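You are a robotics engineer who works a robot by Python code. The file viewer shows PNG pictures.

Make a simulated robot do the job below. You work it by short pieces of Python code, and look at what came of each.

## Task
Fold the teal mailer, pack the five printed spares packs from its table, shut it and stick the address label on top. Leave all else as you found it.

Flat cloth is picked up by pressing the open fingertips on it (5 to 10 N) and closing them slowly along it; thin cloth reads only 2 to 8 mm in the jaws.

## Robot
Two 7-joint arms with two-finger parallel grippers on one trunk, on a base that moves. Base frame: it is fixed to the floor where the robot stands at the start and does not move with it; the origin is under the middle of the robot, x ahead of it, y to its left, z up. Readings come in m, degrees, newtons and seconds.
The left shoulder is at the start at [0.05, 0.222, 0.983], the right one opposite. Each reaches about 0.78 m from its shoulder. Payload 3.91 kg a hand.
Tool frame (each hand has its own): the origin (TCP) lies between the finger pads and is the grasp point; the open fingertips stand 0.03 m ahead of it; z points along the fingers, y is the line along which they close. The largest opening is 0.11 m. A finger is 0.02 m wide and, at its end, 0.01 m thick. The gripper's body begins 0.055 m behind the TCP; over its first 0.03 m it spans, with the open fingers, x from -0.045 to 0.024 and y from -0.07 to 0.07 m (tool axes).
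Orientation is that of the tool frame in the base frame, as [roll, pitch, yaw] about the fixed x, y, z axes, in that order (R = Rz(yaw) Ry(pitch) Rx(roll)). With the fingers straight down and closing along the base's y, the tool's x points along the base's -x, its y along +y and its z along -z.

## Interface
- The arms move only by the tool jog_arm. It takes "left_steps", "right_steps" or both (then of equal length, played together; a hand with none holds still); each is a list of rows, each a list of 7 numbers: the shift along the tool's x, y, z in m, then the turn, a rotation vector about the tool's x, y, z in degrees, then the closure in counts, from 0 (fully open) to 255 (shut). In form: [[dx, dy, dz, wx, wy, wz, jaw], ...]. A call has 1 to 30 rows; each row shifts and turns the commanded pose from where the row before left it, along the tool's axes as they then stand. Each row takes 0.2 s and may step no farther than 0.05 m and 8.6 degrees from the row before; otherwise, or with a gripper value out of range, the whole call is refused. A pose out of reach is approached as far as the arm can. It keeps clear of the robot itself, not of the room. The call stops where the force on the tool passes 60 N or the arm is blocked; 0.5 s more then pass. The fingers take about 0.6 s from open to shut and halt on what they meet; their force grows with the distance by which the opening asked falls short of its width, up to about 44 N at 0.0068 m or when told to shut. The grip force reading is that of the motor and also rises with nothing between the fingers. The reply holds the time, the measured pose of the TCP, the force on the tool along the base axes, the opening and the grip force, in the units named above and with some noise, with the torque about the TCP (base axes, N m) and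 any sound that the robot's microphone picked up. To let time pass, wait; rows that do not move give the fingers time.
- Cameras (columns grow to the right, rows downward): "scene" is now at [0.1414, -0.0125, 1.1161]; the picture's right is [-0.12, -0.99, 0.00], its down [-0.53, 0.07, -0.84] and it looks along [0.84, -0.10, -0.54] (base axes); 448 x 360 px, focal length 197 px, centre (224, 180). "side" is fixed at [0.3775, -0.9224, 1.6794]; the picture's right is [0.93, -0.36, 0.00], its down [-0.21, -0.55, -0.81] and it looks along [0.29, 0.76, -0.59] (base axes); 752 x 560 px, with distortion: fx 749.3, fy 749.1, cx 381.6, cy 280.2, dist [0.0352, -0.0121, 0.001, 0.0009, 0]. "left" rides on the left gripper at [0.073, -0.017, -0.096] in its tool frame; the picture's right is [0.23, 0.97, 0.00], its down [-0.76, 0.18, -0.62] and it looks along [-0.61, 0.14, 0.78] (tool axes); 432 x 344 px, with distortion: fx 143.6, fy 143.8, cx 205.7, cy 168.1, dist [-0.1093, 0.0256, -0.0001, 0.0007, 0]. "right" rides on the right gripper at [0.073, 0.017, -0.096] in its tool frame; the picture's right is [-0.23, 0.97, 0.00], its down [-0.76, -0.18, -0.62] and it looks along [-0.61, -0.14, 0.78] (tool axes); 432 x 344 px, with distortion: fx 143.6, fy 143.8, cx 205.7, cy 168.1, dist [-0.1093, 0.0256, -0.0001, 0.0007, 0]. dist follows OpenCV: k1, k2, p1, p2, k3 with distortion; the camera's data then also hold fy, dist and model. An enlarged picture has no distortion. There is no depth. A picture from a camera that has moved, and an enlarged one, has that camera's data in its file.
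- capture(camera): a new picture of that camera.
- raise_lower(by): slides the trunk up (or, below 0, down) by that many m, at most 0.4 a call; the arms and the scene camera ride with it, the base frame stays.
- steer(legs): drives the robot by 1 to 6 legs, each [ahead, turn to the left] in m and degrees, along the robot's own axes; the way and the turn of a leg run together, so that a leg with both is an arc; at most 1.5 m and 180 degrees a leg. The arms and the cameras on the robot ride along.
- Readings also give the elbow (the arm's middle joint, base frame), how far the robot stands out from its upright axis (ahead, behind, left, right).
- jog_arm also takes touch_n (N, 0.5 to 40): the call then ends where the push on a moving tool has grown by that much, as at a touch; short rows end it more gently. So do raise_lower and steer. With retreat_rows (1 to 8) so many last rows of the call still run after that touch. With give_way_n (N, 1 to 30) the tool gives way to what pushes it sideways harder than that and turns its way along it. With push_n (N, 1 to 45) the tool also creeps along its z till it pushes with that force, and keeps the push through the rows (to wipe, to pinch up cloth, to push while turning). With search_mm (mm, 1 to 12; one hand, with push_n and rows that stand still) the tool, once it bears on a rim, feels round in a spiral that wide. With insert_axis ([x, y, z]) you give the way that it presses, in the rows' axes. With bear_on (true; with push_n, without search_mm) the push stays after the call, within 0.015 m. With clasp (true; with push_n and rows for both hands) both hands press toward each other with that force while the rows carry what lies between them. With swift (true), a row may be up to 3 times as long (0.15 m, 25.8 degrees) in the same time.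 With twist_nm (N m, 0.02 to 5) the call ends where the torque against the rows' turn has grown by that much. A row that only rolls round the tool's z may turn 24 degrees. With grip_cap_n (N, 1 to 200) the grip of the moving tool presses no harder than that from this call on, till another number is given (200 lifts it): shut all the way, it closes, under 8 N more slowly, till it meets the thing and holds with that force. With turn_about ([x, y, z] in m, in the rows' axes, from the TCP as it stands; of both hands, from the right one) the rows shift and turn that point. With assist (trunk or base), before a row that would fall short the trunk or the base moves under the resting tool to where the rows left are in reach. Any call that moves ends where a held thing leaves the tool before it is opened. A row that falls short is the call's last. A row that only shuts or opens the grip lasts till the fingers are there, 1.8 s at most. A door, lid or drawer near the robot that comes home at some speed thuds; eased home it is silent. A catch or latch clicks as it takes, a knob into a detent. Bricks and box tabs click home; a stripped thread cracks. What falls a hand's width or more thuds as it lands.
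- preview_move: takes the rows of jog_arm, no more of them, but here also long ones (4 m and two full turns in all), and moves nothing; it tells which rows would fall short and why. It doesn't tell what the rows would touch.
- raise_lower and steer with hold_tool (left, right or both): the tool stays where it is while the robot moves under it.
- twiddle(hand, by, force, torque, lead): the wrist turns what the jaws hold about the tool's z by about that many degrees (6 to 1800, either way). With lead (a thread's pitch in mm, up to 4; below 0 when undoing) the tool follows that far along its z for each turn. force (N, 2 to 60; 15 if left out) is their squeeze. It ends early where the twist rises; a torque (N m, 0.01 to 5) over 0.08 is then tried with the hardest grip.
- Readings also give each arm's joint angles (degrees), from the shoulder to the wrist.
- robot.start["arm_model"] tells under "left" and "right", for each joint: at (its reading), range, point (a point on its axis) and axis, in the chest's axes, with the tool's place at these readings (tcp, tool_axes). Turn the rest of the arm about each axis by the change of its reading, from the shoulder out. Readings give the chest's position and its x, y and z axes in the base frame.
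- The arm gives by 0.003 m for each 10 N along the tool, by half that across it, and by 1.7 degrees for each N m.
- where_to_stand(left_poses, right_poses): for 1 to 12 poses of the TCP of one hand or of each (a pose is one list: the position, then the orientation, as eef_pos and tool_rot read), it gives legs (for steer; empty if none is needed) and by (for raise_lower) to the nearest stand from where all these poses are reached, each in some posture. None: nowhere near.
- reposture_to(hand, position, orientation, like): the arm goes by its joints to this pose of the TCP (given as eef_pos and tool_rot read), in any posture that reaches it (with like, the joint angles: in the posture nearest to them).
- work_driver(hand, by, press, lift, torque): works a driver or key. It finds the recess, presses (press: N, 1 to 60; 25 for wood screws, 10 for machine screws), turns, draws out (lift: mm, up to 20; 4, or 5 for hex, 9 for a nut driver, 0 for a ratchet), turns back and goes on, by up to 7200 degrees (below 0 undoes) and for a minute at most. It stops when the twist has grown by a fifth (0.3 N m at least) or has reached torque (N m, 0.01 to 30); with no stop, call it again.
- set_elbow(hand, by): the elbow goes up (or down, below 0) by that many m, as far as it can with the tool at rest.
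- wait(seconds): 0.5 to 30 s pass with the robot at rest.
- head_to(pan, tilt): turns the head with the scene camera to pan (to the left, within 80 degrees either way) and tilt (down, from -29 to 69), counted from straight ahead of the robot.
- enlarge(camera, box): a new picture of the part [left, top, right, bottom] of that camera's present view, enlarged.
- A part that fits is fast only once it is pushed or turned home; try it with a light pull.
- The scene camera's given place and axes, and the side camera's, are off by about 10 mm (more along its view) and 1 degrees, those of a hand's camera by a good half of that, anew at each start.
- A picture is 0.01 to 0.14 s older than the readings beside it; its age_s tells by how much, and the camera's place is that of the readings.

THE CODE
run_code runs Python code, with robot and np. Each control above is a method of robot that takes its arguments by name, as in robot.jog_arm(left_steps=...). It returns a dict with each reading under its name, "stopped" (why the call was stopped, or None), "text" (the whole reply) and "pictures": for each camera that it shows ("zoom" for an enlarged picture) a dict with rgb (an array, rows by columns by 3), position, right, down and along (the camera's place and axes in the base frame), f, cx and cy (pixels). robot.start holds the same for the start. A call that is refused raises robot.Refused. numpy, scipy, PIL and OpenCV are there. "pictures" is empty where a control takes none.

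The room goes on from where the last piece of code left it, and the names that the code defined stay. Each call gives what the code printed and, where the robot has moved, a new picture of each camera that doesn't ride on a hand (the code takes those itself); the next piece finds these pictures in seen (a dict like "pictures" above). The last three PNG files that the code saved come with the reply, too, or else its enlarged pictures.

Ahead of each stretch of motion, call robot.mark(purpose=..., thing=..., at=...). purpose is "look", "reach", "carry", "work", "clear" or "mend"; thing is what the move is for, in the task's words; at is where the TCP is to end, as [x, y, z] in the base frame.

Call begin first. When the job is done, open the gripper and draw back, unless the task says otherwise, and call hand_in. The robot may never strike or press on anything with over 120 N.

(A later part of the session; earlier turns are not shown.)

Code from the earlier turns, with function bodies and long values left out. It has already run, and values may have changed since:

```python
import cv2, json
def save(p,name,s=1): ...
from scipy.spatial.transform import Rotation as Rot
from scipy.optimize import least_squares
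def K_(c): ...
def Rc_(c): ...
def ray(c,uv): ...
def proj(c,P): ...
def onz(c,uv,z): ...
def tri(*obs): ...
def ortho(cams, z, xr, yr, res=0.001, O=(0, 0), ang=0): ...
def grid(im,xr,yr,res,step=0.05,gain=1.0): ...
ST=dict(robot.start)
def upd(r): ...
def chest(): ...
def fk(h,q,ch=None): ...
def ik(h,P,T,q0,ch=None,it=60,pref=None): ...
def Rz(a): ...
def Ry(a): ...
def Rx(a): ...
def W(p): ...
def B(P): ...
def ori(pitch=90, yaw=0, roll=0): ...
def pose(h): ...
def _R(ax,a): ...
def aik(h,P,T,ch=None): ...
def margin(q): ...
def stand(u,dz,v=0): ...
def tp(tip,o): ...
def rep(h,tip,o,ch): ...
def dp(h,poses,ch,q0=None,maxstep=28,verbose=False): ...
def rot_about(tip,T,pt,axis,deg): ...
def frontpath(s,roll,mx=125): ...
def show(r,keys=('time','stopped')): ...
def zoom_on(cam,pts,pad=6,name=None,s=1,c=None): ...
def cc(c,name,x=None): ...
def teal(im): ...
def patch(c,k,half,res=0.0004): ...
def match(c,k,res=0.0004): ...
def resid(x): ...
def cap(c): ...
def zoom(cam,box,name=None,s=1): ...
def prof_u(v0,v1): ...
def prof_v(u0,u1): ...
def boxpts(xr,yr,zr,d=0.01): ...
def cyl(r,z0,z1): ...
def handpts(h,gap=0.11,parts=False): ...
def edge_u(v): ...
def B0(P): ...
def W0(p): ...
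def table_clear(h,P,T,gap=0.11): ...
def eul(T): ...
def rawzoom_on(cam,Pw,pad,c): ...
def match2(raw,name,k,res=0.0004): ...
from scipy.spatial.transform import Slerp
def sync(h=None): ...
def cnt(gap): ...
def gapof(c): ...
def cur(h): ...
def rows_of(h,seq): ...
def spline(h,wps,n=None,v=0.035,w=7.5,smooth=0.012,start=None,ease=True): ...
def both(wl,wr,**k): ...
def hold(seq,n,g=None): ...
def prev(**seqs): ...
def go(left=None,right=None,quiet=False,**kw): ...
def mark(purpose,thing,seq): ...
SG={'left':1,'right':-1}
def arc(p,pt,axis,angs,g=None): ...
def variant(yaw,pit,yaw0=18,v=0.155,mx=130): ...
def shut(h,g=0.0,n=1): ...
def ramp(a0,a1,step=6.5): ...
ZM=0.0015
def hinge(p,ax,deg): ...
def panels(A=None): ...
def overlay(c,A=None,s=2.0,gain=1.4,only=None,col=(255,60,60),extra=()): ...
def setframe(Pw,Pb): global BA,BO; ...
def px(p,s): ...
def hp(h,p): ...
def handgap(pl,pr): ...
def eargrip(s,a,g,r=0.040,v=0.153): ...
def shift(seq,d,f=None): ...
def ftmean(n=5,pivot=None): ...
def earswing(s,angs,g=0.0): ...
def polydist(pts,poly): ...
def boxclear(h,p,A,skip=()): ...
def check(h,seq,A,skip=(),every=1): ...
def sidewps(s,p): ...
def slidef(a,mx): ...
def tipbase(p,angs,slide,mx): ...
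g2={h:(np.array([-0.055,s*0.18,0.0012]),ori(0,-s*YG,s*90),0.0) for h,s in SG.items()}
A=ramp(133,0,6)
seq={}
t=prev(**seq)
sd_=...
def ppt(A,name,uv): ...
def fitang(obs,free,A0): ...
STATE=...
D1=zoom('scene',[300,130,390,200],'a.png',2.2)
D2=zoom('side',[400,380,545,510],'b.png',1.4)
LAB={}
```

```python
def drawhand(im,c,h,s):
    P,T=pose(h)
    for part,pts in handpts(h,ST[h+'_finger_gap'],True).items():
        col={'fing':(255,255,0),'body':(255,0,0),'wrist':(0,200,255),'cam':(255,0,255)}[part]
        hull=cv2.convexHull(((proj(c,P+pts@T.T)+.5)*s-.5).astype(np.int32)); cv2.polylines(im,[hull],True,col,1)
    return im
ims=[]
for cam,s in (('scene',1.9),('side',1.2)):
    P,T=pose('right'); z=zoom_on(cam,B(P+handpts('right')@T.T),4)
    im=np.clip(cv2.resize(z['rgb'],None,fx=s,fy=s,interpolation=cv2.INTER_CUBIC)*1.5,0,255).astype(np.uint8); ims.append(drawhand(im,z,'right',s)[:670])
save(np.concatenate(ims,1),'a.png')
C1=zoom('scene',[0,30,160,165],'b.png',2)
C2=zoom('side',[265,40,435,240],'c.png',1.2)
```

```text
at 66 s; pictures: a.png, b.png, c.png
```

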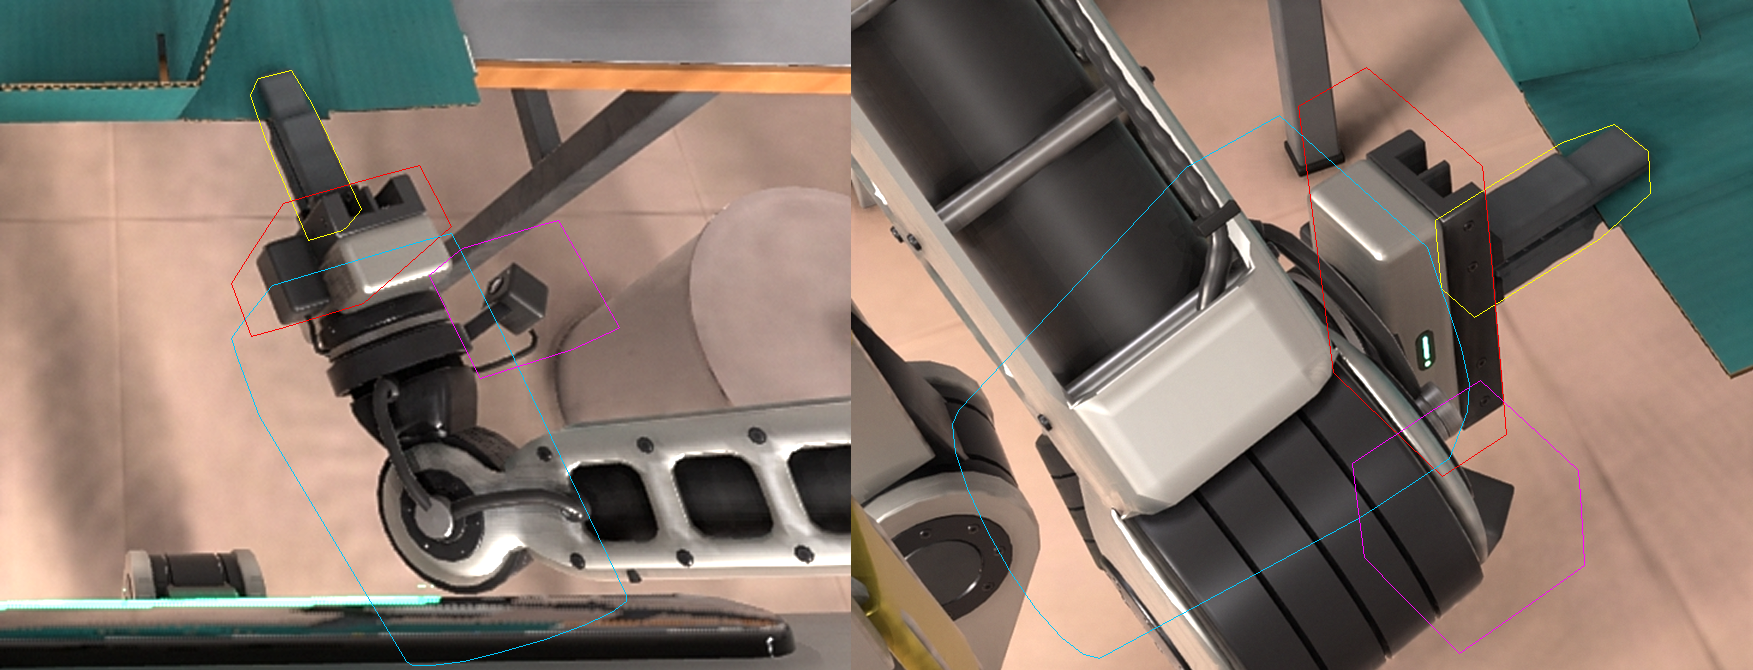

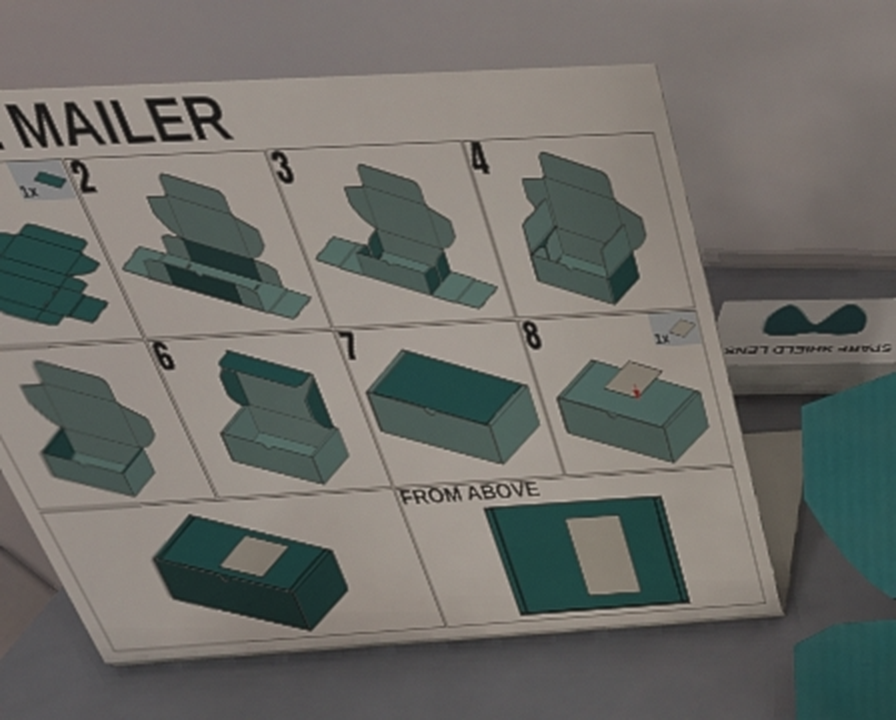

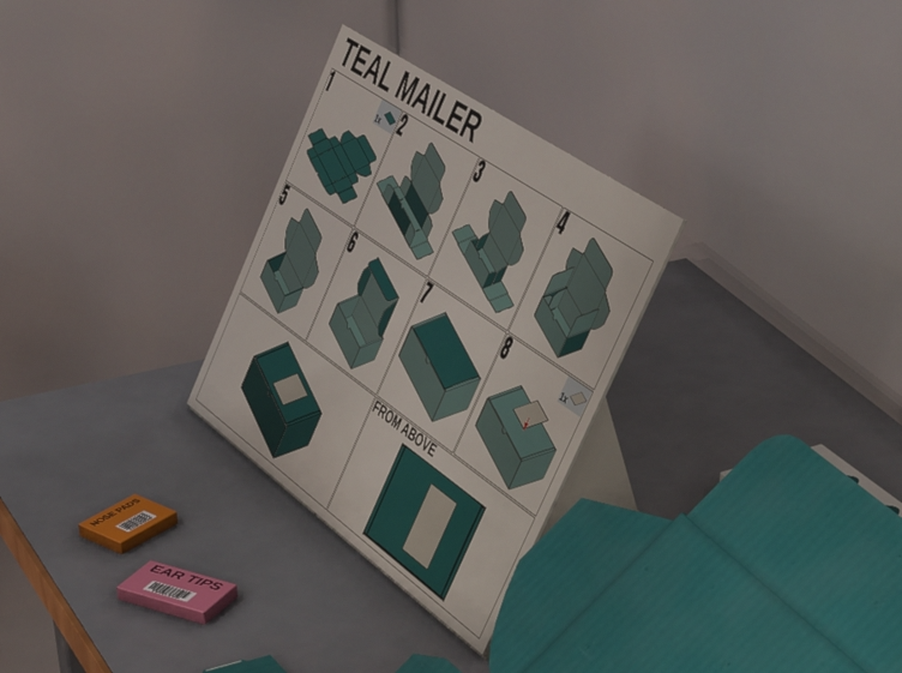

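```python
CARD=[tri((C1,px((656,63),2)),(C2,px((686,220),1.2)))[0],tri((C1,px((783,612),2)),(C2,px((484,655),1.2)))[0],tri((C1,px((106,664),2)),(C2,px((187,405),1.2)))[0]]
CARD.append(CARD[0]+CARD[2]-CARD[1]); CARD=np.array(CARD); print(B0(CARD))
_HP={}
def handpts(h,gap=0.11,parts=False):
    g=gap/2; cy=-0.017 if h=='left' else 0.017
    if h not in _HP: _HP[h]={'body':np.r_[boxpts((-.024,.024),(-.07,.07),(-.10,-.055),.008),boxpts((-.045,-.024),(-.028,.028),(-.108,-.06),.008)],'wrist':cyl(.041,-.232,-.10),'cam':np.r_[boxpts((.06,.097),(cy-.018,cy+.018),(-.128,-.084),.009),boxpts((.04,.06),(cy-.008,cy+.008),(-.135,-.11),.009)],'f':np.r_[boxpts((-.01,.01),(0,.01),(0.005,.03),.004),boxpts((-.01,.01),(0,.016),(-.055,0.005),.006)]}
    f=_HP[h]['f']+[0,g,0]; d={'fing':np.r_[f,f*[1,-1,1]]}; d.update({k:v for k,v in _HP[h].items() if k!='f'})
    return d if parts else np.concatenate(list(d.values()))
def boxd(p,lo,hi): return np.linalg.norm(np.maximum(0,np.maximum(np.array(lo)-p,p-np.array(hi))),axis=1).min()
def roomclear(h,seq):
    dc=dd=9
    for p in seq:
        q=B0(hp(h,p)); dc=min(dc,polydist(q,B0(CARD)).min()); dd=min(dd,boxd(q,[-.06,-.43,0],[.055,-.31,.076]),boxd(q,[-.09,-.41,.07],[.03,-.327,.077]))
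    return 'card %.3f disp %.3f'%(dc,dd)
def check(h,seq,A,skip=(),every=1):
    print(h,len(seq),[(i,)+b for i,p in enumerate(seq) if i%every==0 for b in [boxclear(h,p,A(i) if callable(A) else A,skip)] if b[0]<0.008],'table',round(min(table_clear(h,*tp(p[0],p[1]),p[2]) for p in seq),4),roomclear(h,seq))
def frame_zy(z,y):
    z=np.array(z,float);z/=np.linalg.norm(z);y=np.array(y,float);y=y-z*(y@z);y/=np.linalg.norm(y);return np.c_[np.cross(y,z),y,z]
def bypad(pad,T,g,side):
    """pose whose pad tip (finger on the side 'side' of tool y) lies at pad"""
    return (np.array(pad,float)-side*g/2*T[:,1],T,g)
def earpt(s,th,al,a,b,off=0.0):
    """point on a back ear: a out from its crease, b up from the wall's crease, off outside its face"""
    t,al=np.radians(th),np.radians(al); w=np.array([np.cos(t),0,np.sin(t)]);n=np.array([-np.sin(t),0,np.cos(t)]);o=np.array([0,s,0.])
    return np.array([.079,s*.12,ZM])+b*w+a*(np.cos(al)*o+np.sin(al)*n)+(off+0.0015)*(np.sin(al)*o-np.cos(al)*n)
def tilted(pitch,delta,s):
    """down-pointing hand of that pitch, closing across v, leaned so that it points inward from side s by delta"""
    T=ori(pitch,0,0); return T@Rx(0) @ Rot.from_rotvec([-s*0+0,0,0]).as_matrix() if delta==0 else Rot.from_rotvec(T[:,0]*np.radians(delta)*s).as_matrix()@T
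print(tilted(90,45,-1).round(2))
for pf in (70,75):
  for th in (38,45,50):
    fin=(np.array([0.026,-0.12,0.006]),ori(pf,0,0),0.0); p=rot_about(fin[0],fin[1],[.079,0,ZM],[0,1,0],88-th)
    P,T=tp(*p); w=P-0.19*T[:,2]; cp,cR=chest(); print(pf,th,p[0].round(3),np.linalg.norm(cR.T@(w-cp)-[0.05,-.2222,0]).round(3))
```

```text
[[0.2736 0.2784 0.2649]
 [0.1256 0.2651 0.0052]
 [0.0876 0.6869 0.0019]
 [0.2357 0.7002 0.2616]]
[[-1.    0.    0.  ]
 [ 0.    0.71  0.71]
 [ 0.    0.71 -0.71]]
70 38 [ 0.048 -0.12   0.045] 0.567
70 45 [ 0.043 -0.12   0.041] 0.538
70 50 [ 0.04  -0.12   0.038] 0.517
75 38 [ 0.048 -0.12   0.045] 0.585
75 45 [ 0.043 -0.12   0.041] 0.556
75 50 [ 0.04  -0.12   0.038] 0.536
at 66 s; pictures: none, as the robot has not moved
```

```python
PF=74
def finclamp(th,g=0.0,zt=0.005):
    return rot_about([0.026,-0.12,zt],ori(PF,0,0),[.079,0,ZM],[0,1,0],88-th)+(g,)
def hookpath(th0,th1,als):
    T0=tilted(85,48,-1); T1=finclamp(th1)[1]; sl=Slerp([0,1],Rot.from_matrix([T0,T1])); out=[]
    C1_=earpt(-1,th1,90,0.0745,0.066); tip1=finclamp(th1)[0]+[0,-0.0015,0]; corr=tip1-(C1_+0.062*T1[:,2])
    for al in als:
        t=al/90; T=sl(t).as_matrix(); th=th0+(th1-th0)*min(1,t*1.6)
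        C=earpt(-1,th,al,0.0745,0.045+0.021*t); l=0.026+0.036*t**1.5
        out.append(bypad(C+l*T[:,2]+corr*t*t,T,0.08-0.045*t,-1))
    return out
hk=hookpath(38,44,ramp(0,90,6.5)); h0=hookpath(38,44,[0])[0]
print(h0[0],h0[0]-0.04*h0[1][:,1]); 
sync('right'); c=cur('right')
st=(c[0],c[1],0.028)
T0=h0[1]
wps=[([-0.099,-0.192,0.003],(0,20,-90),0.03),([-0.098,-0.205,0.045],(20,32,-65),0.03),([0.02,-0.225,0.075],(45,62,20),0.06),(h0[0]+[-0.015,-0.042,0.012],T0,0.08),(h0[0]+[0,-0.03,-0.004],T0,0.08),(h0[0]+[0,0,-0.003],T0,0.08)]
ap=[st]+spline('right',wps,start=st,v=0.03,w=8,smooth=0.012)
check('right',ap,STATE)
check('right',hk,lambda i:dict(STATE,Bk=38+6*min(1,ramp(0,90,6.5)[i]/90*1.6),BR=ramp(0,90,6.5)[i]))
rz=[finclamp(t) for t in ramp(44,88,6)]
check('right',rz,lambda i:dict(STATE,Bk=ramp(44,88,6)[i],BR=90),skip=[('fing','BR')])
prev(right=ap+hk+rz)
print(dp('right',[tp(*p[:2]) for p in ap+hk+rz],chest(),np.array(ST['right_joint angles']))[1].round(0)[::4])
```

```text
[ 0.1143 -0.1484  0.0403] [ 0.1169 -0.1752  0.0107]
right 26 [(24, 0.0057, 'fing', 'BR'), (25, -0.0006, 'fing', 'BR')] table -0.0007 card 0.352 disp 0.019
right 15 [(0, -0.0012, 'fing', 'BR'), (1, -0.0013, 'fing', 'BR'), (2, -0.0014, 'fing', 'BR'), (3, -0.0013, 'fing', 'BR'), (4, -0.0014, 'fing', 'BR'), (5, -0.0014, 'fing', 'BR'), (6, -0.0013, 'fing', 'BR'), (7, -0.0014, 'fing', 'BR'), (8, -0.0014, 'fing', 'BR'), (9, -0.0015, 'fing', 'BR'), (10, -0.0015, 'fing', 'BR'), (11, -0.0015, 'fing', 'BR'), (12, -0.0015, 'fing', 'BR'), (13, -0.0009, 'fing', 'BR'), (14, -0.0, 'fing', 'BR')] table 0.006 card 0.287 disp 0.060
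right 9 [(7, 0.0022, 'fing', 'base'), (8, -0.0008, 'fing', 'base')] table 0.0022 card 0.304 disp 0.161
preview: every row is in reach
[[  24.   43. -105.   96.  -82.  -78.   40.]
 [  15.   60.  -95.  112.  -88.  -60.   49.]
 [  11.   73.  -75.  127.  -60.  -31.   54.]
 [  25.   74.  -68.  125.   21.  -19.   16.]
 [  31.   66.  -55.  109.   89.  -38.  -19.]
 [  42.   51.  -58.   87.  102.  -55.   -5.]
 [  51.   35.  -64.   62.  111.  -62.    1.]
 [  61.   35.  -77.   66.  109.  -62.   14.]
 [  74.   29.  -95.   66.  111.  -68.   27.]
 [  78.   18. -103.   59.  112.  -78.   35.]
 [  78.    4. -109.   43.  113.  -90.   36.]
 [  76.   21. -101.   78.   87.  -76.   57.]
 [  71.   28. -104.   99.   55.  -69.   81.]]
at 66 s; pictures: scene, side
```

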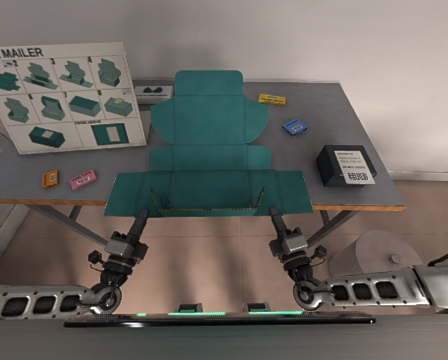

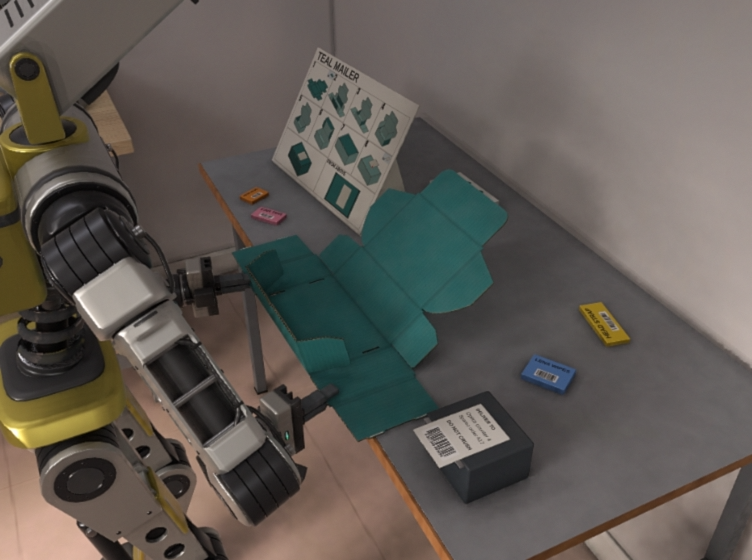

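```python
def hookpath(th0,th1,als):
    T0=tilted(85,48,-1); T1=finclamp(th1)[1]; sl=Slerp([0,1],Rot.from_matrix([T0,T1])); out=[]
    C1_=earpt(-1,th1,90,0.0745,0.066); tip1=finclamp(th1)[0]+[0,-0.0015,0]; corr=tip1-(C1_+0.062*T1[:,2])
    for al in als:
        t=al/90; T=sl(t).as_matrix(); th=th0+(th1-th0)*min(1,t*1.6)
        C=earpt(-1,th,al,0.0745,0.056+0.010*t); l=0.022+0.040*t**1.3
        out.append(bypad(C+l*T[:,2]+corr*t*t,T,0.08-0.045*t,-1))
    return out
AL=ramp(0,90,6.5); hk=hookpath(38,44,AL)
h0=bypad([0.126,-0.181,0.0155],T0,0.08,-1)
wps=[([-0.099,-0.192,0.003],(0,20,-90),0.03),([-0.098,-0.205,0.045],(20,32,-65),0.03),([0.02,-0.215,0.078],(45,62,20),0.06),(h0[0]+[-0.02,-0.04,0.02],T0,0.08),(h0[0]+[0,-0.026,0.002],T0,0.08),(h0[0],T0,0.08)]
ap=[st]+spline('right',wps,start=st,v=0.03,w=8,smooth=0.010)
check('right',ap,STATE); print([ (p[0]-p[2]/2*p[1][:,1]).round(3).tolist() for p in ap[-3:]+hk[:4]])
t=prev(right=ap+hk)
mark('reach','teal mailer: right back ear',ap)
r=go(right=ap,touch_n=None) if False else go(right=ap)
sd_=zoom_on('side',[[0,0,0],[.2,-.25,0],[0,-.25,.0],[.2,-.1,.15]],5); save(overlay(sd_,STATE,1.3),'a.png')
save(overlay(cap('right'),STATE,2.4),'b.png')
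```

```text
right 26 [(24, 0.0076, 'fing', 'BR'), (25, 0.0008, 'fing', 'BR')] table 0.0072 card 0.357 disp 0.024
[[0.115, -0.215, 0.028], [0.126, -0.195, 0.017], [0.126, -0.181, 0.015], [0.122, -0.178, 0.023], [0.116, -0.177, 0.028], [0.11, -0.175, 0.033], [0.104, -0.173, 0.037]]
preview: every row is in reach
t 75.2 stopped None
 l tip [-0.0554  0.18    0.0028] z [ 0.97 -0.24  0.  ] F [-0.  -1.   0.2] M [0.   0.03 0.02] gap 0.0016 gf 44.5 q [ 19  53 -99  96 -88 -76  49]
 r tip [ 0.1238 -0.1543  0.0467] z [ 0.06  0.75 -0.66] F [-1.1  0.  -0.1] M [ 0.    0.   -0.03] gap 0.0796 gf 0.0 q [ 65  36 -90  61 133 -53  -5]
  * right joints allow a turn about the tool's z of: [190.0, -170.0]
  ! right off by [ 0.0004 -0.0001  0.0016] 0.2 deg
at 75 s; pictures: scene, side, a.png, b.png
```

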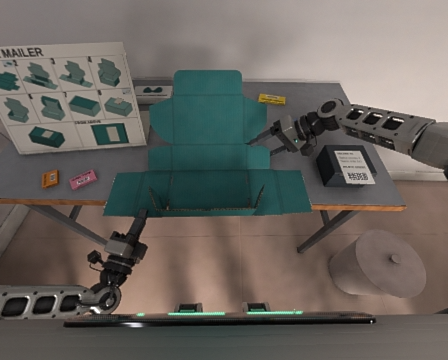

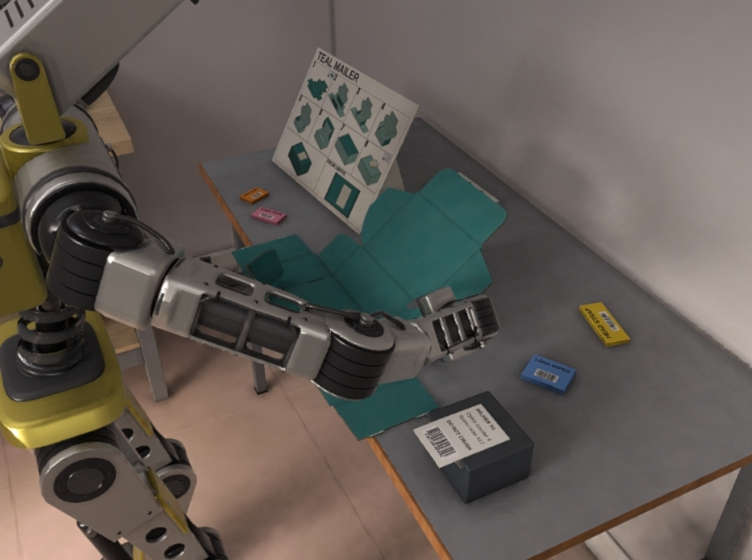

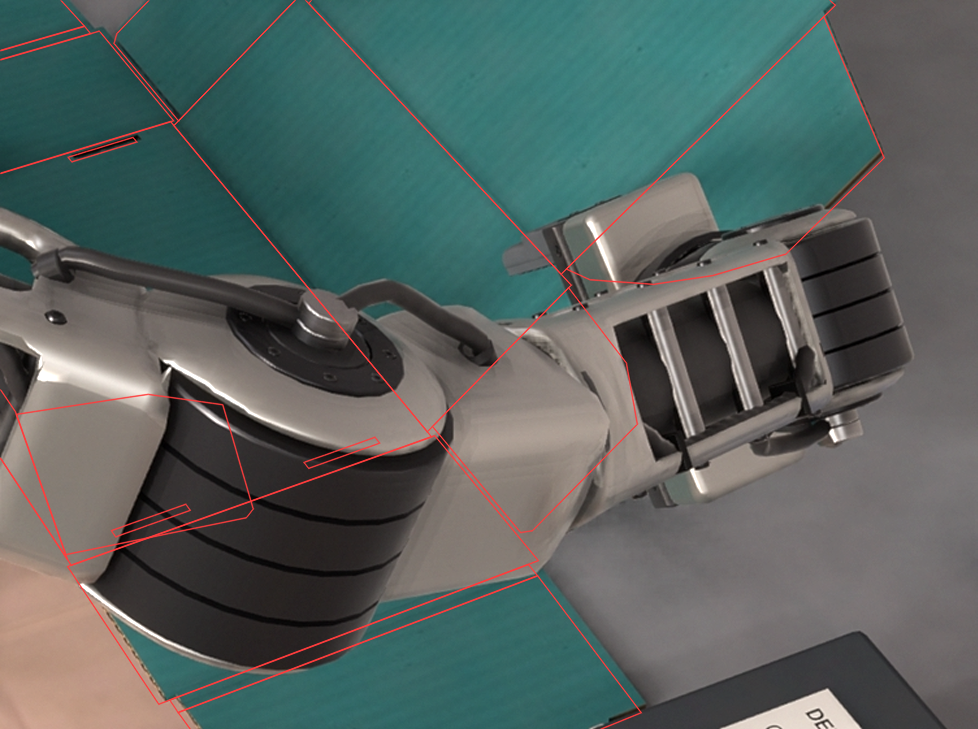

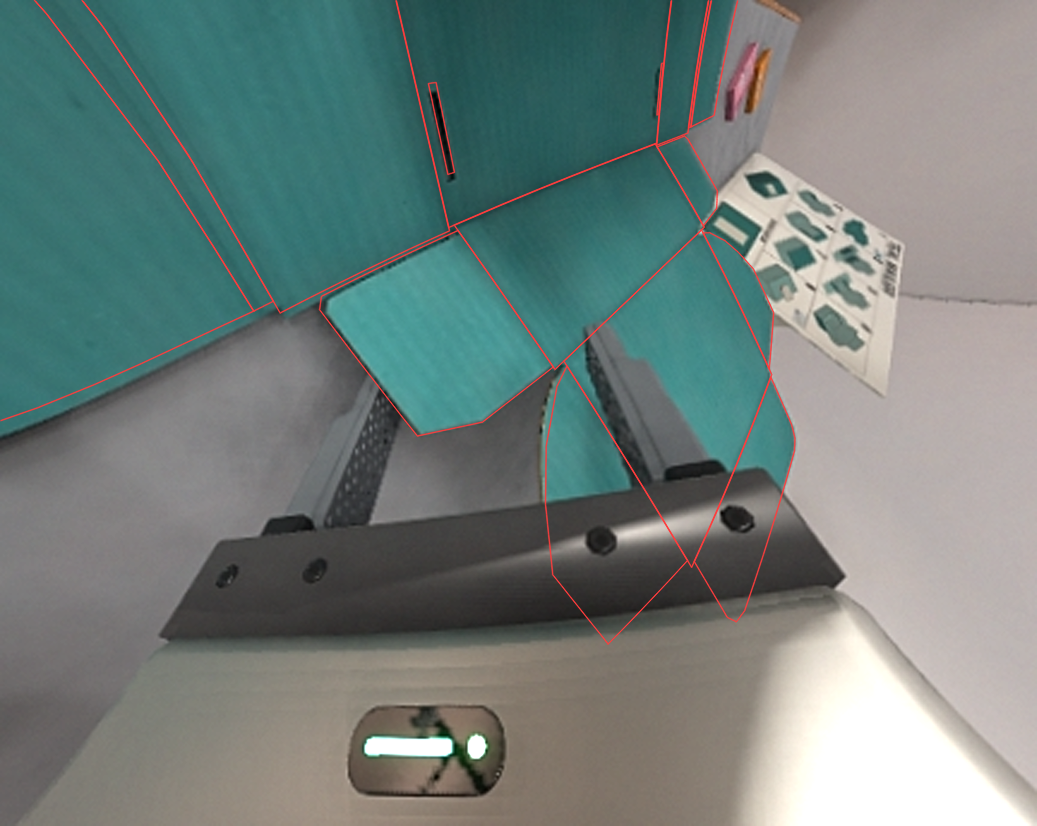

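```python
mark('work','teal mailer: right back ear',hk)
r=go(right=hk)
STATE.update(BR=90,Bk=42)
rc=cap('right'); save(overlay(rc,STATE,2.4),'b.png')
sd_=zoom_on('side',[[-.1,.3,0],[.3,-.3,0],[-.1,-.3,.0],[.3,.2,.25]],5); save(overlay(sd_,STATE,1.4),'a.png')
```

```text
t 79.1 stopped None
 l tip [-0.0554  0.1802  0.0028] z [ 0.97 -0.24  0.  ] F [-0.   0.4 -0.2] M [0.02 0.04 0.  ] gap 0.0016 gf 44.4 q [ 19  53 -99  96 -88 -76  49]
 r tip [ 0.0425 -0.1041  0.041 ] z [-0.47  0.   -0.88] F [ 1.5 -1.6  1.2] M [-0.02 -0.02  0.  ] gap 0.0355 gf 0.2 q [  80    3 -114   42  118  -89   35]
  * right joints allow a turn about the tool's z of: [140.0, -210.0]
at 79 s; pictures: scene, side, b.png, a.png
```

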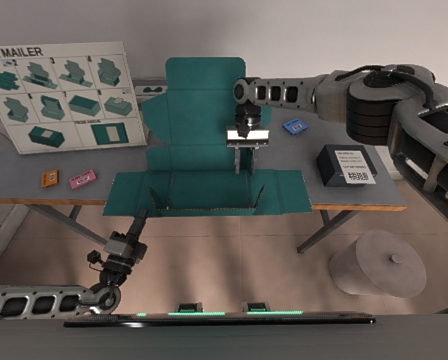

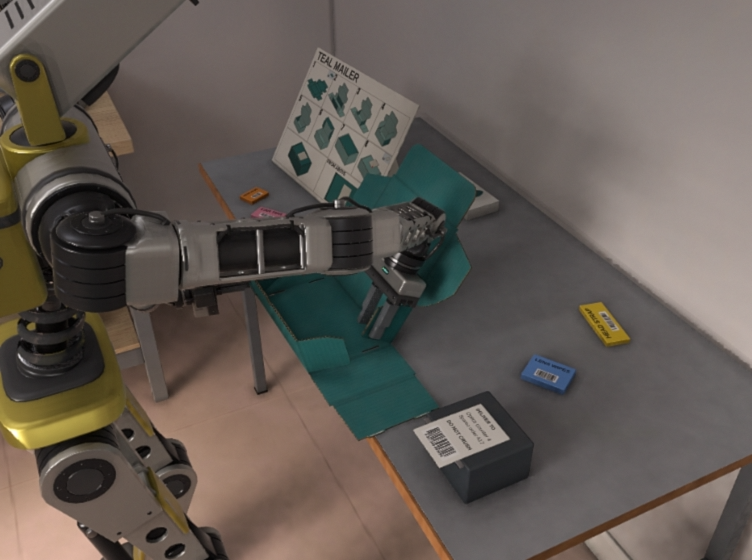

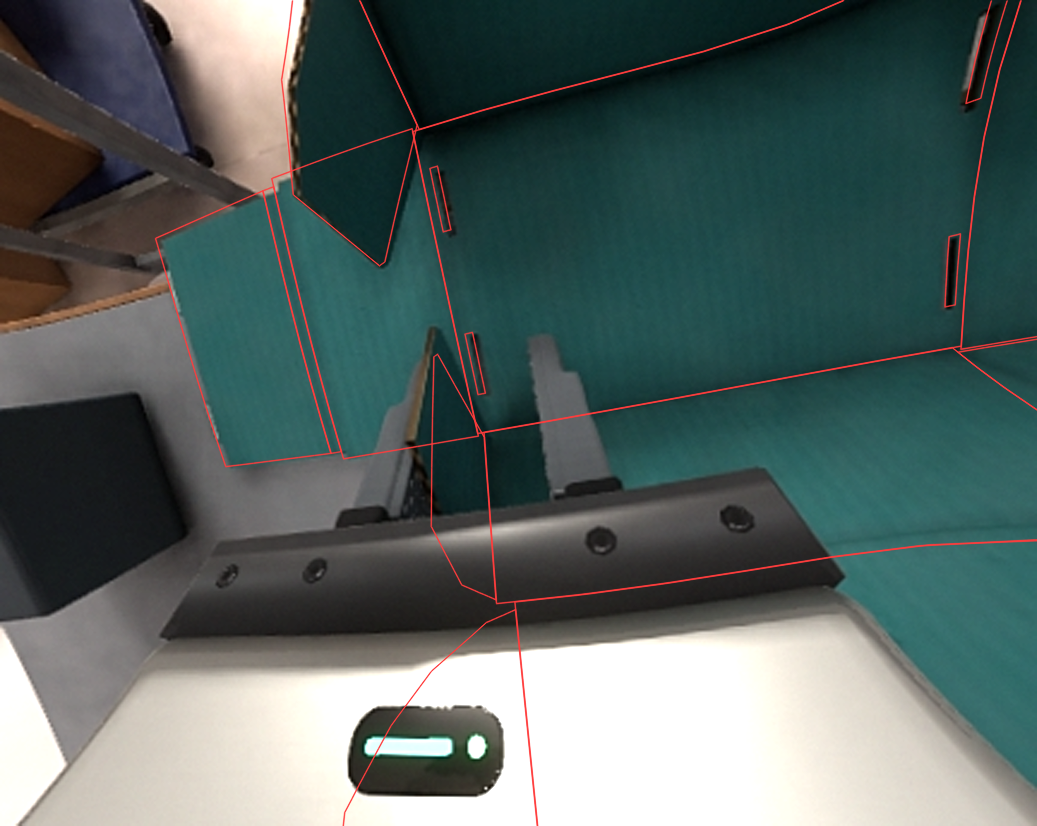

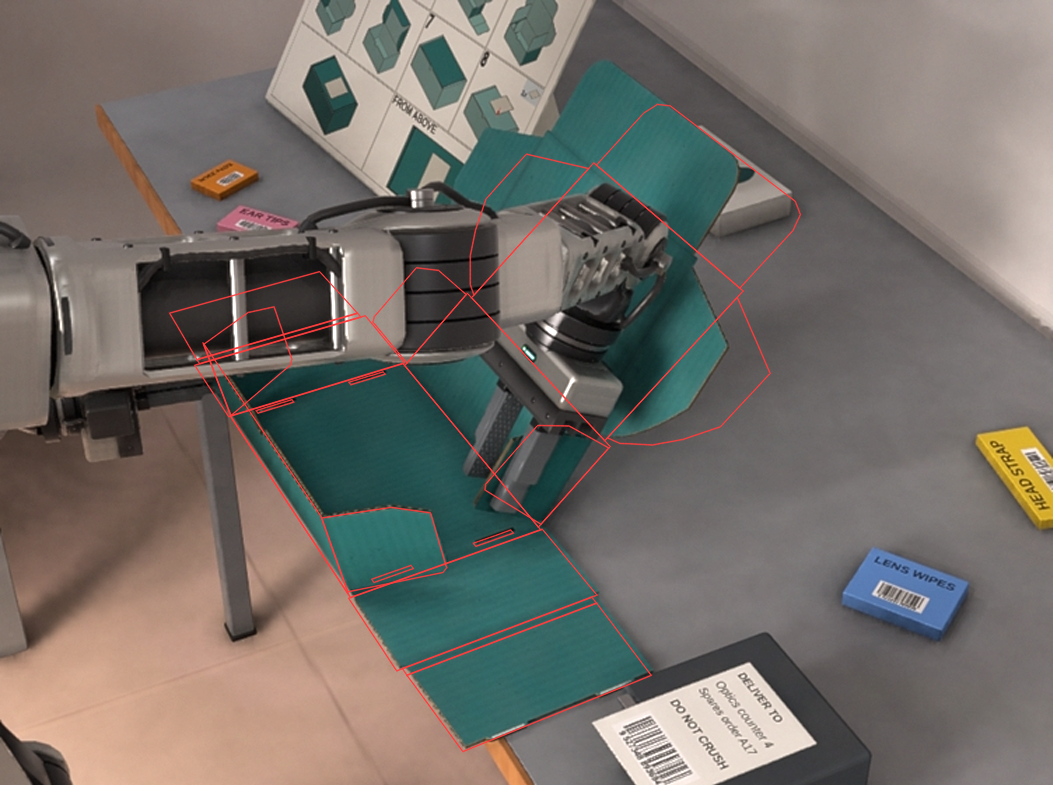

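```python
A1=fitang([(sd_,1.4,'WR',(.284,-.186),(727,346)),(sd_,1.4,'WR',(.231,-.186),(686,412)),(sd_,1.4,'WL',(.284,.186),(487,129)),(rc,2.4,'BR',(.086,-.1945),(433,328)),(rc,2.4,'BR',(.144,-.1945),(409,445))],['Bk','lid','BR'],STATE)
th=ramp(44,76,5.5); seq=[]
for t in th:
    g=0.035-(0.035-0.012)*(t-44)/32; p=finclamp(t); seq.append(bypad(p[0]+[0,-0.0018,0],p[1],g,-1))
mark('work','teal mailer: back wall',seq)
r=go(right=seq)
STATE.update(A1); STATE['Bk']=85
rc=cap('right'); save(overlay(rc,STATE,2.4),'b.png')
sd_=zoom_on('side',[[-.1,.3,0],[.2,-.3,0],[-.1,-.3,.0],[.1,.2,.33]],5); save(overlay(sd_,STATE,1.4),'a.png')
```

```text
{'Bk': 54.8, 'lid': 2.0, 'BR': 89.1} 2.0
t 81.2 stopped None
 l tip [-0.0555  0.18    0.0028] z [ 0.97 -0.24  0.  ] F [-1.2  1.2  0.9] M [ 0.02 -0.02 -0.06] gap 0.0016 gf 44.2 q [ 19  53 -99  96 -88 -76  49]
 r tip [ 0.028  -0.1173  0.0155] z [ 0.06 -0.   -1.  ] F [ 1.2 -0.7 -0.3] M [-0.   -0.03 -0.01] gap 0.0122 gf 0.2 q [  91   18 -126   91   85  -54   75]
  * right joints allow a turn about the tool's z of: [100.0, -240.0]
  ! right off by [ 0.0003 -0.0014 -0.0004] 0.3 deg
at 81 s; pictures: scene, side, b.png, a.png
```

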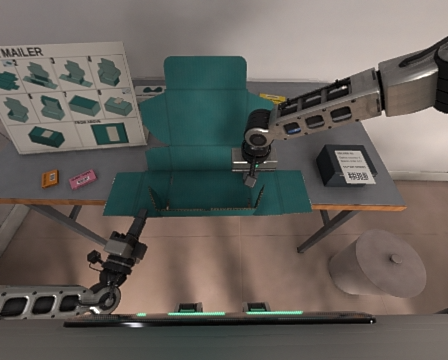

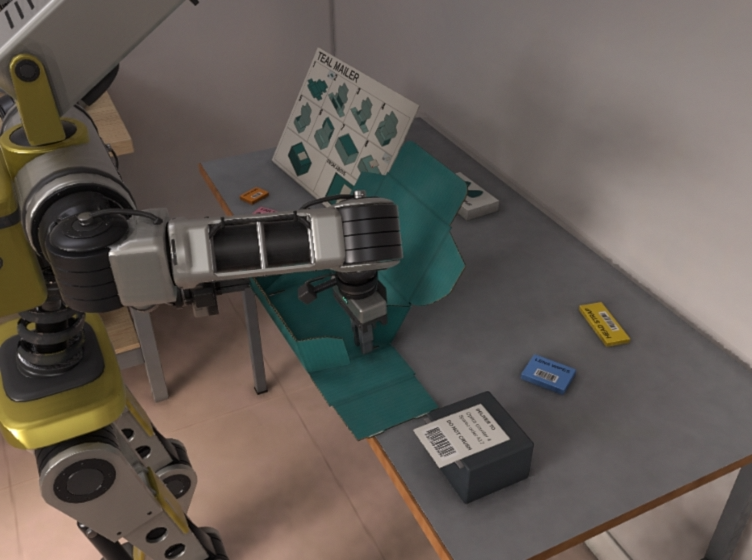

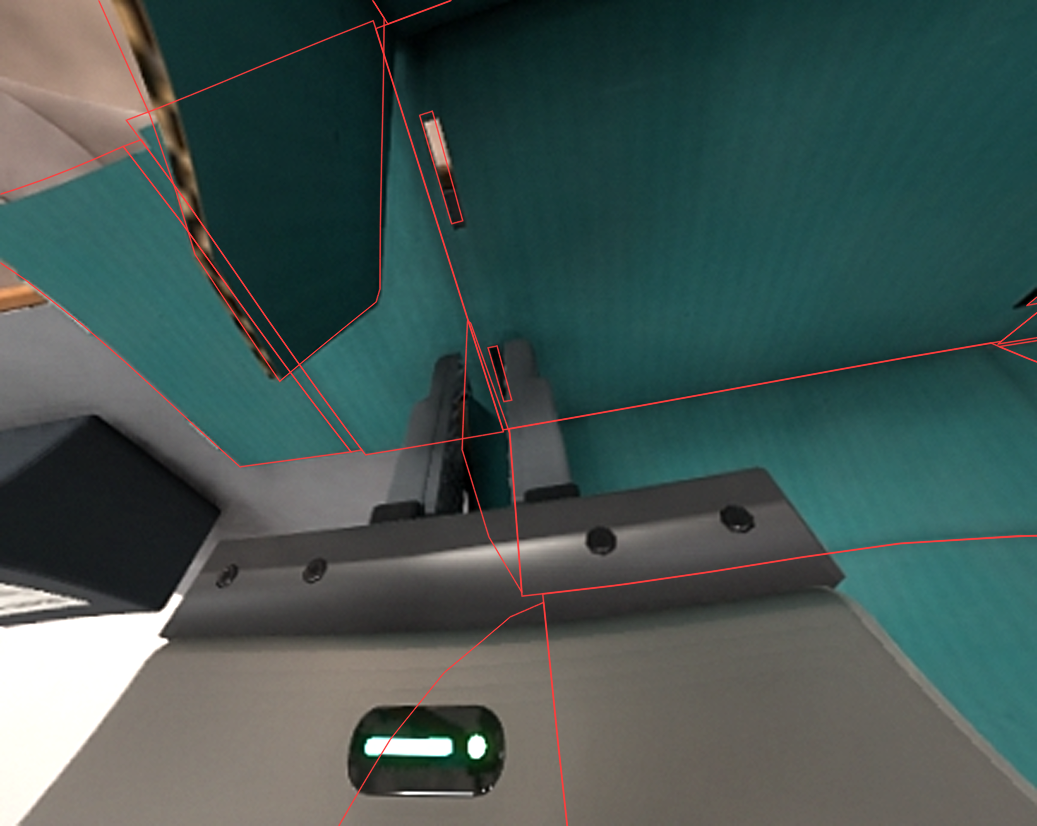

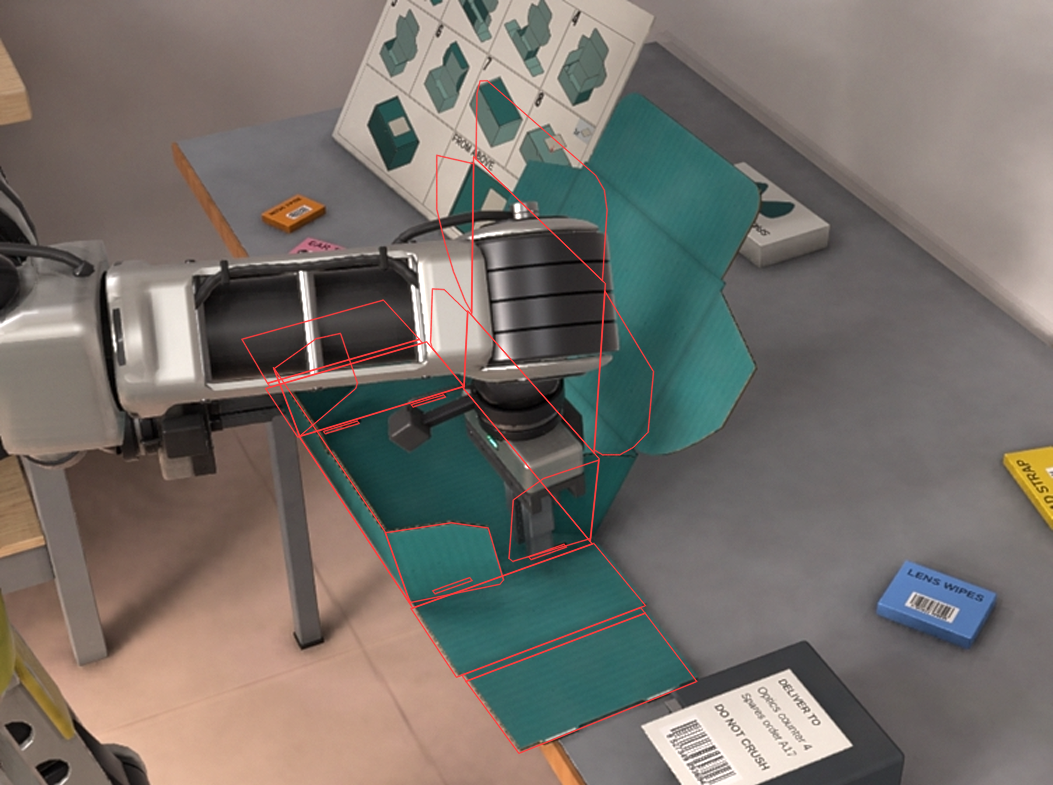

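```python
A1=fitang([(sd_,1.4,'WR',(.284,-.186),(756,365)),(sd_,1.4,'WR',(.231,-.186),(722,428)),(sd_,1.4,'WL',(.284,.186),(528,163))],['Bk','lid'],STATE); STATE.update(A1)
seq=[bypad(finclamp(t)[0]+[0,-0.0025,0],finclamp(t)[1],0.012,-1) for t in ramp(76,53,6)]
mark('mend','teal mailer: right back ear',seq)
r=go(right=seq)
rc=cap('right'); save(overlay(rc,STATE,2.4),'b.png')
sd_=zoom_on('side',[[0,-.1,0],[.25,-.2,0.05],[0,-.2,.0],[.2,-.1,.25]],5); save(overlay(sd_,STATE,1.4),'a.png')
```

```text
{'Bk': 60.1, 'lid': -0.5} 2.5
t 82.5 stopped None
 l tip [-0.0553  0.1801  0.0028] z [ 0.97 -0.24  0.  ] F [-0.3  0.9 -0.4] M [-0.01 -0.01  0.09] gap 0.0016 gf 44.3 q [ 19  53 -99  96 -88 -76  49]
 r tip [ 0.0392 -0.117   0.0343] z [-0.33  0.01 -0.94] F [ 0.3 -0.2 -0.4] M [-0.01 -0.01 -0.02] gap 0.0122 gf 0.5 q [  83   12 -115   62  112  -76   44]
  * right joints allow a turn about the tool's z of: [140.0, -210.0]
  ! right off by [ 0.0017 -0.0007 -0.0005] 0.4 deg
at 82 s; pictures: scene, side, b.png, a.png
```

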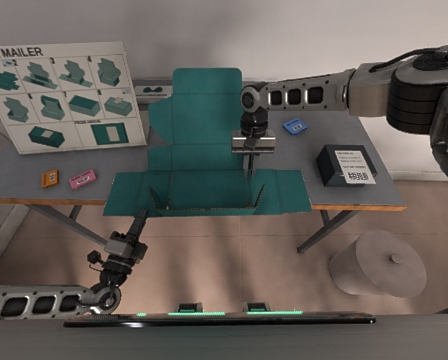

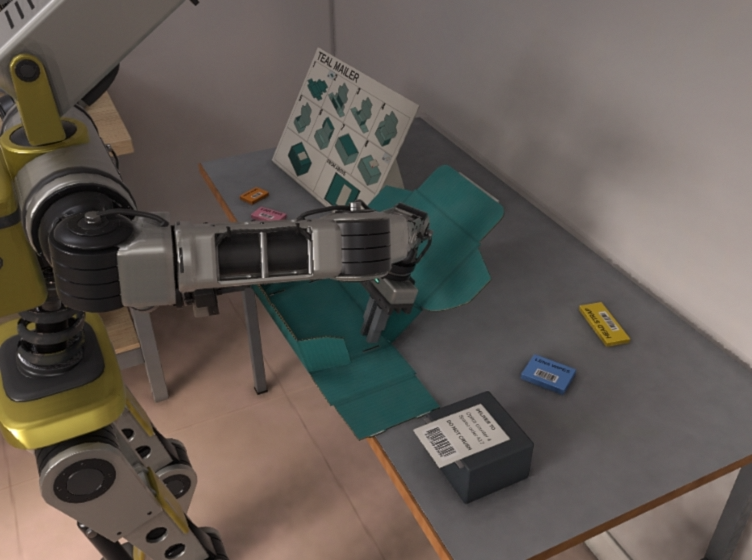

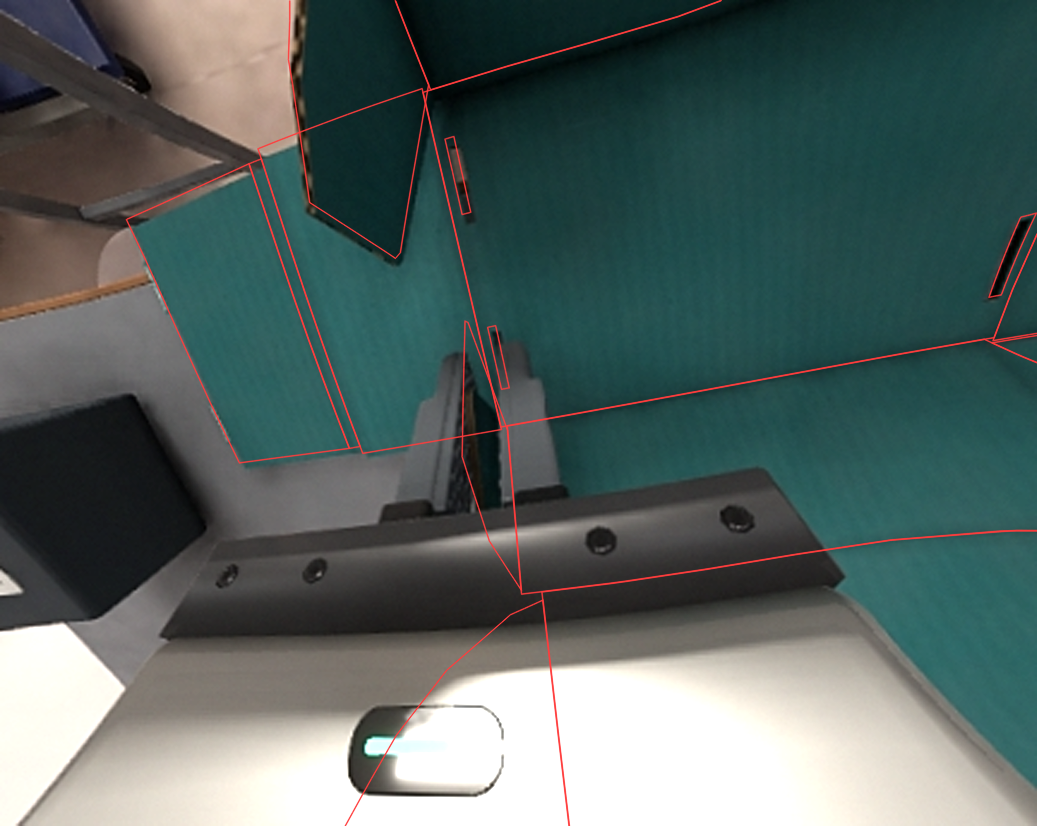

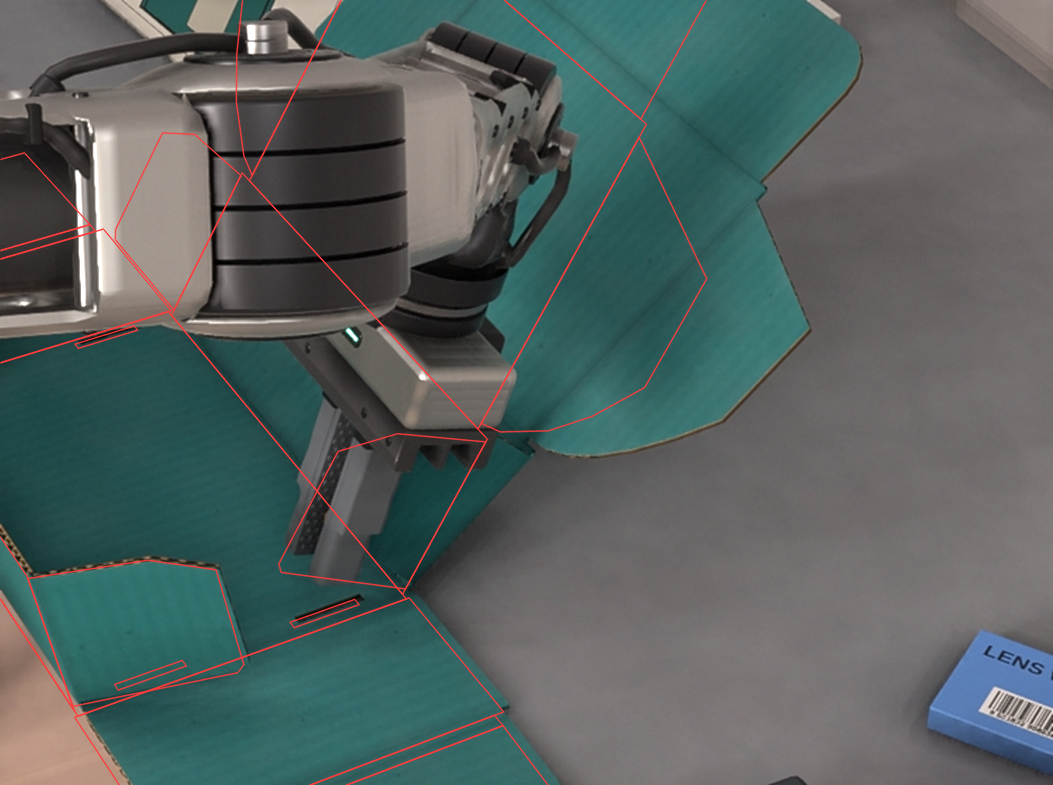

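```python
setframe(np.r_[onz(sd_,px([(328,608),(107,336),(510,707)],1.4),0.803)],[(.042,-.1165),(.042,.1165),(.0805,-.2062)])
A1=fitang([(sd_,1.4,'WR',(.284,-.186),(809,330)),(sd_,1.4,'WR',(.231,-.186),(722,421)),(sd_,1.4,'lid',(.3165,-.112),(766,188)),(sd_,1.4,'Bk',(.162,-.12),(535,450))],['Bk','lid'],STATE); STATE.update(A1)
sync('right')
t1=STATE['Bk']-1.5
seq=[bypad(finclamp(t)[0]+[0,-0.002,0],finclamp(t)[1],0.010,-1) for t in ramp(53,t1,5)]
if 'every' in prev(right=seq):
    r=go(right=seq)
    rc=cap('right'); save(overlay(rc,STATE,2.4),'b.png')
    sd_=zoom_on('side',[[0,-.1,0],[.25,-.2,0.05],[0,-.2,.0],[.2,-.1,.25]],5); save(overlay(sd_,STATE,1.4),'a.png')
```

```text
frame [-0.0667  0.041   0.    ] 0.6 res 0.0016
{'Bk': 40.8, 'lid': -2.0} 2.4
preview: every row is in reach
t 83.7 stopped None
 l tip [-0.0557  0.1804  0.0028] z [ 0.97 -0.24  0.  ] F [0.4 0.5 0.2] M [-0.04  0.02  0.17] gap 0.0016 gf 44.3 q [ 19  53 -99  96 -88 -76  49]
 r tip [ 0.0462 -0.1181  0.0429] z [-0.54  0.   -0.84] F [ 0.  -0.6  1.1] M [ 0.05 -0.01 -0.03] gap 0.0099 gf 0.3 q [  76   -2 -112   28  118  -97   27]
  * right joints allow a turn about the tool's z of: [150.0, -200.0]
at 84 s; pictures: scene, side, b.png, a.png
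```

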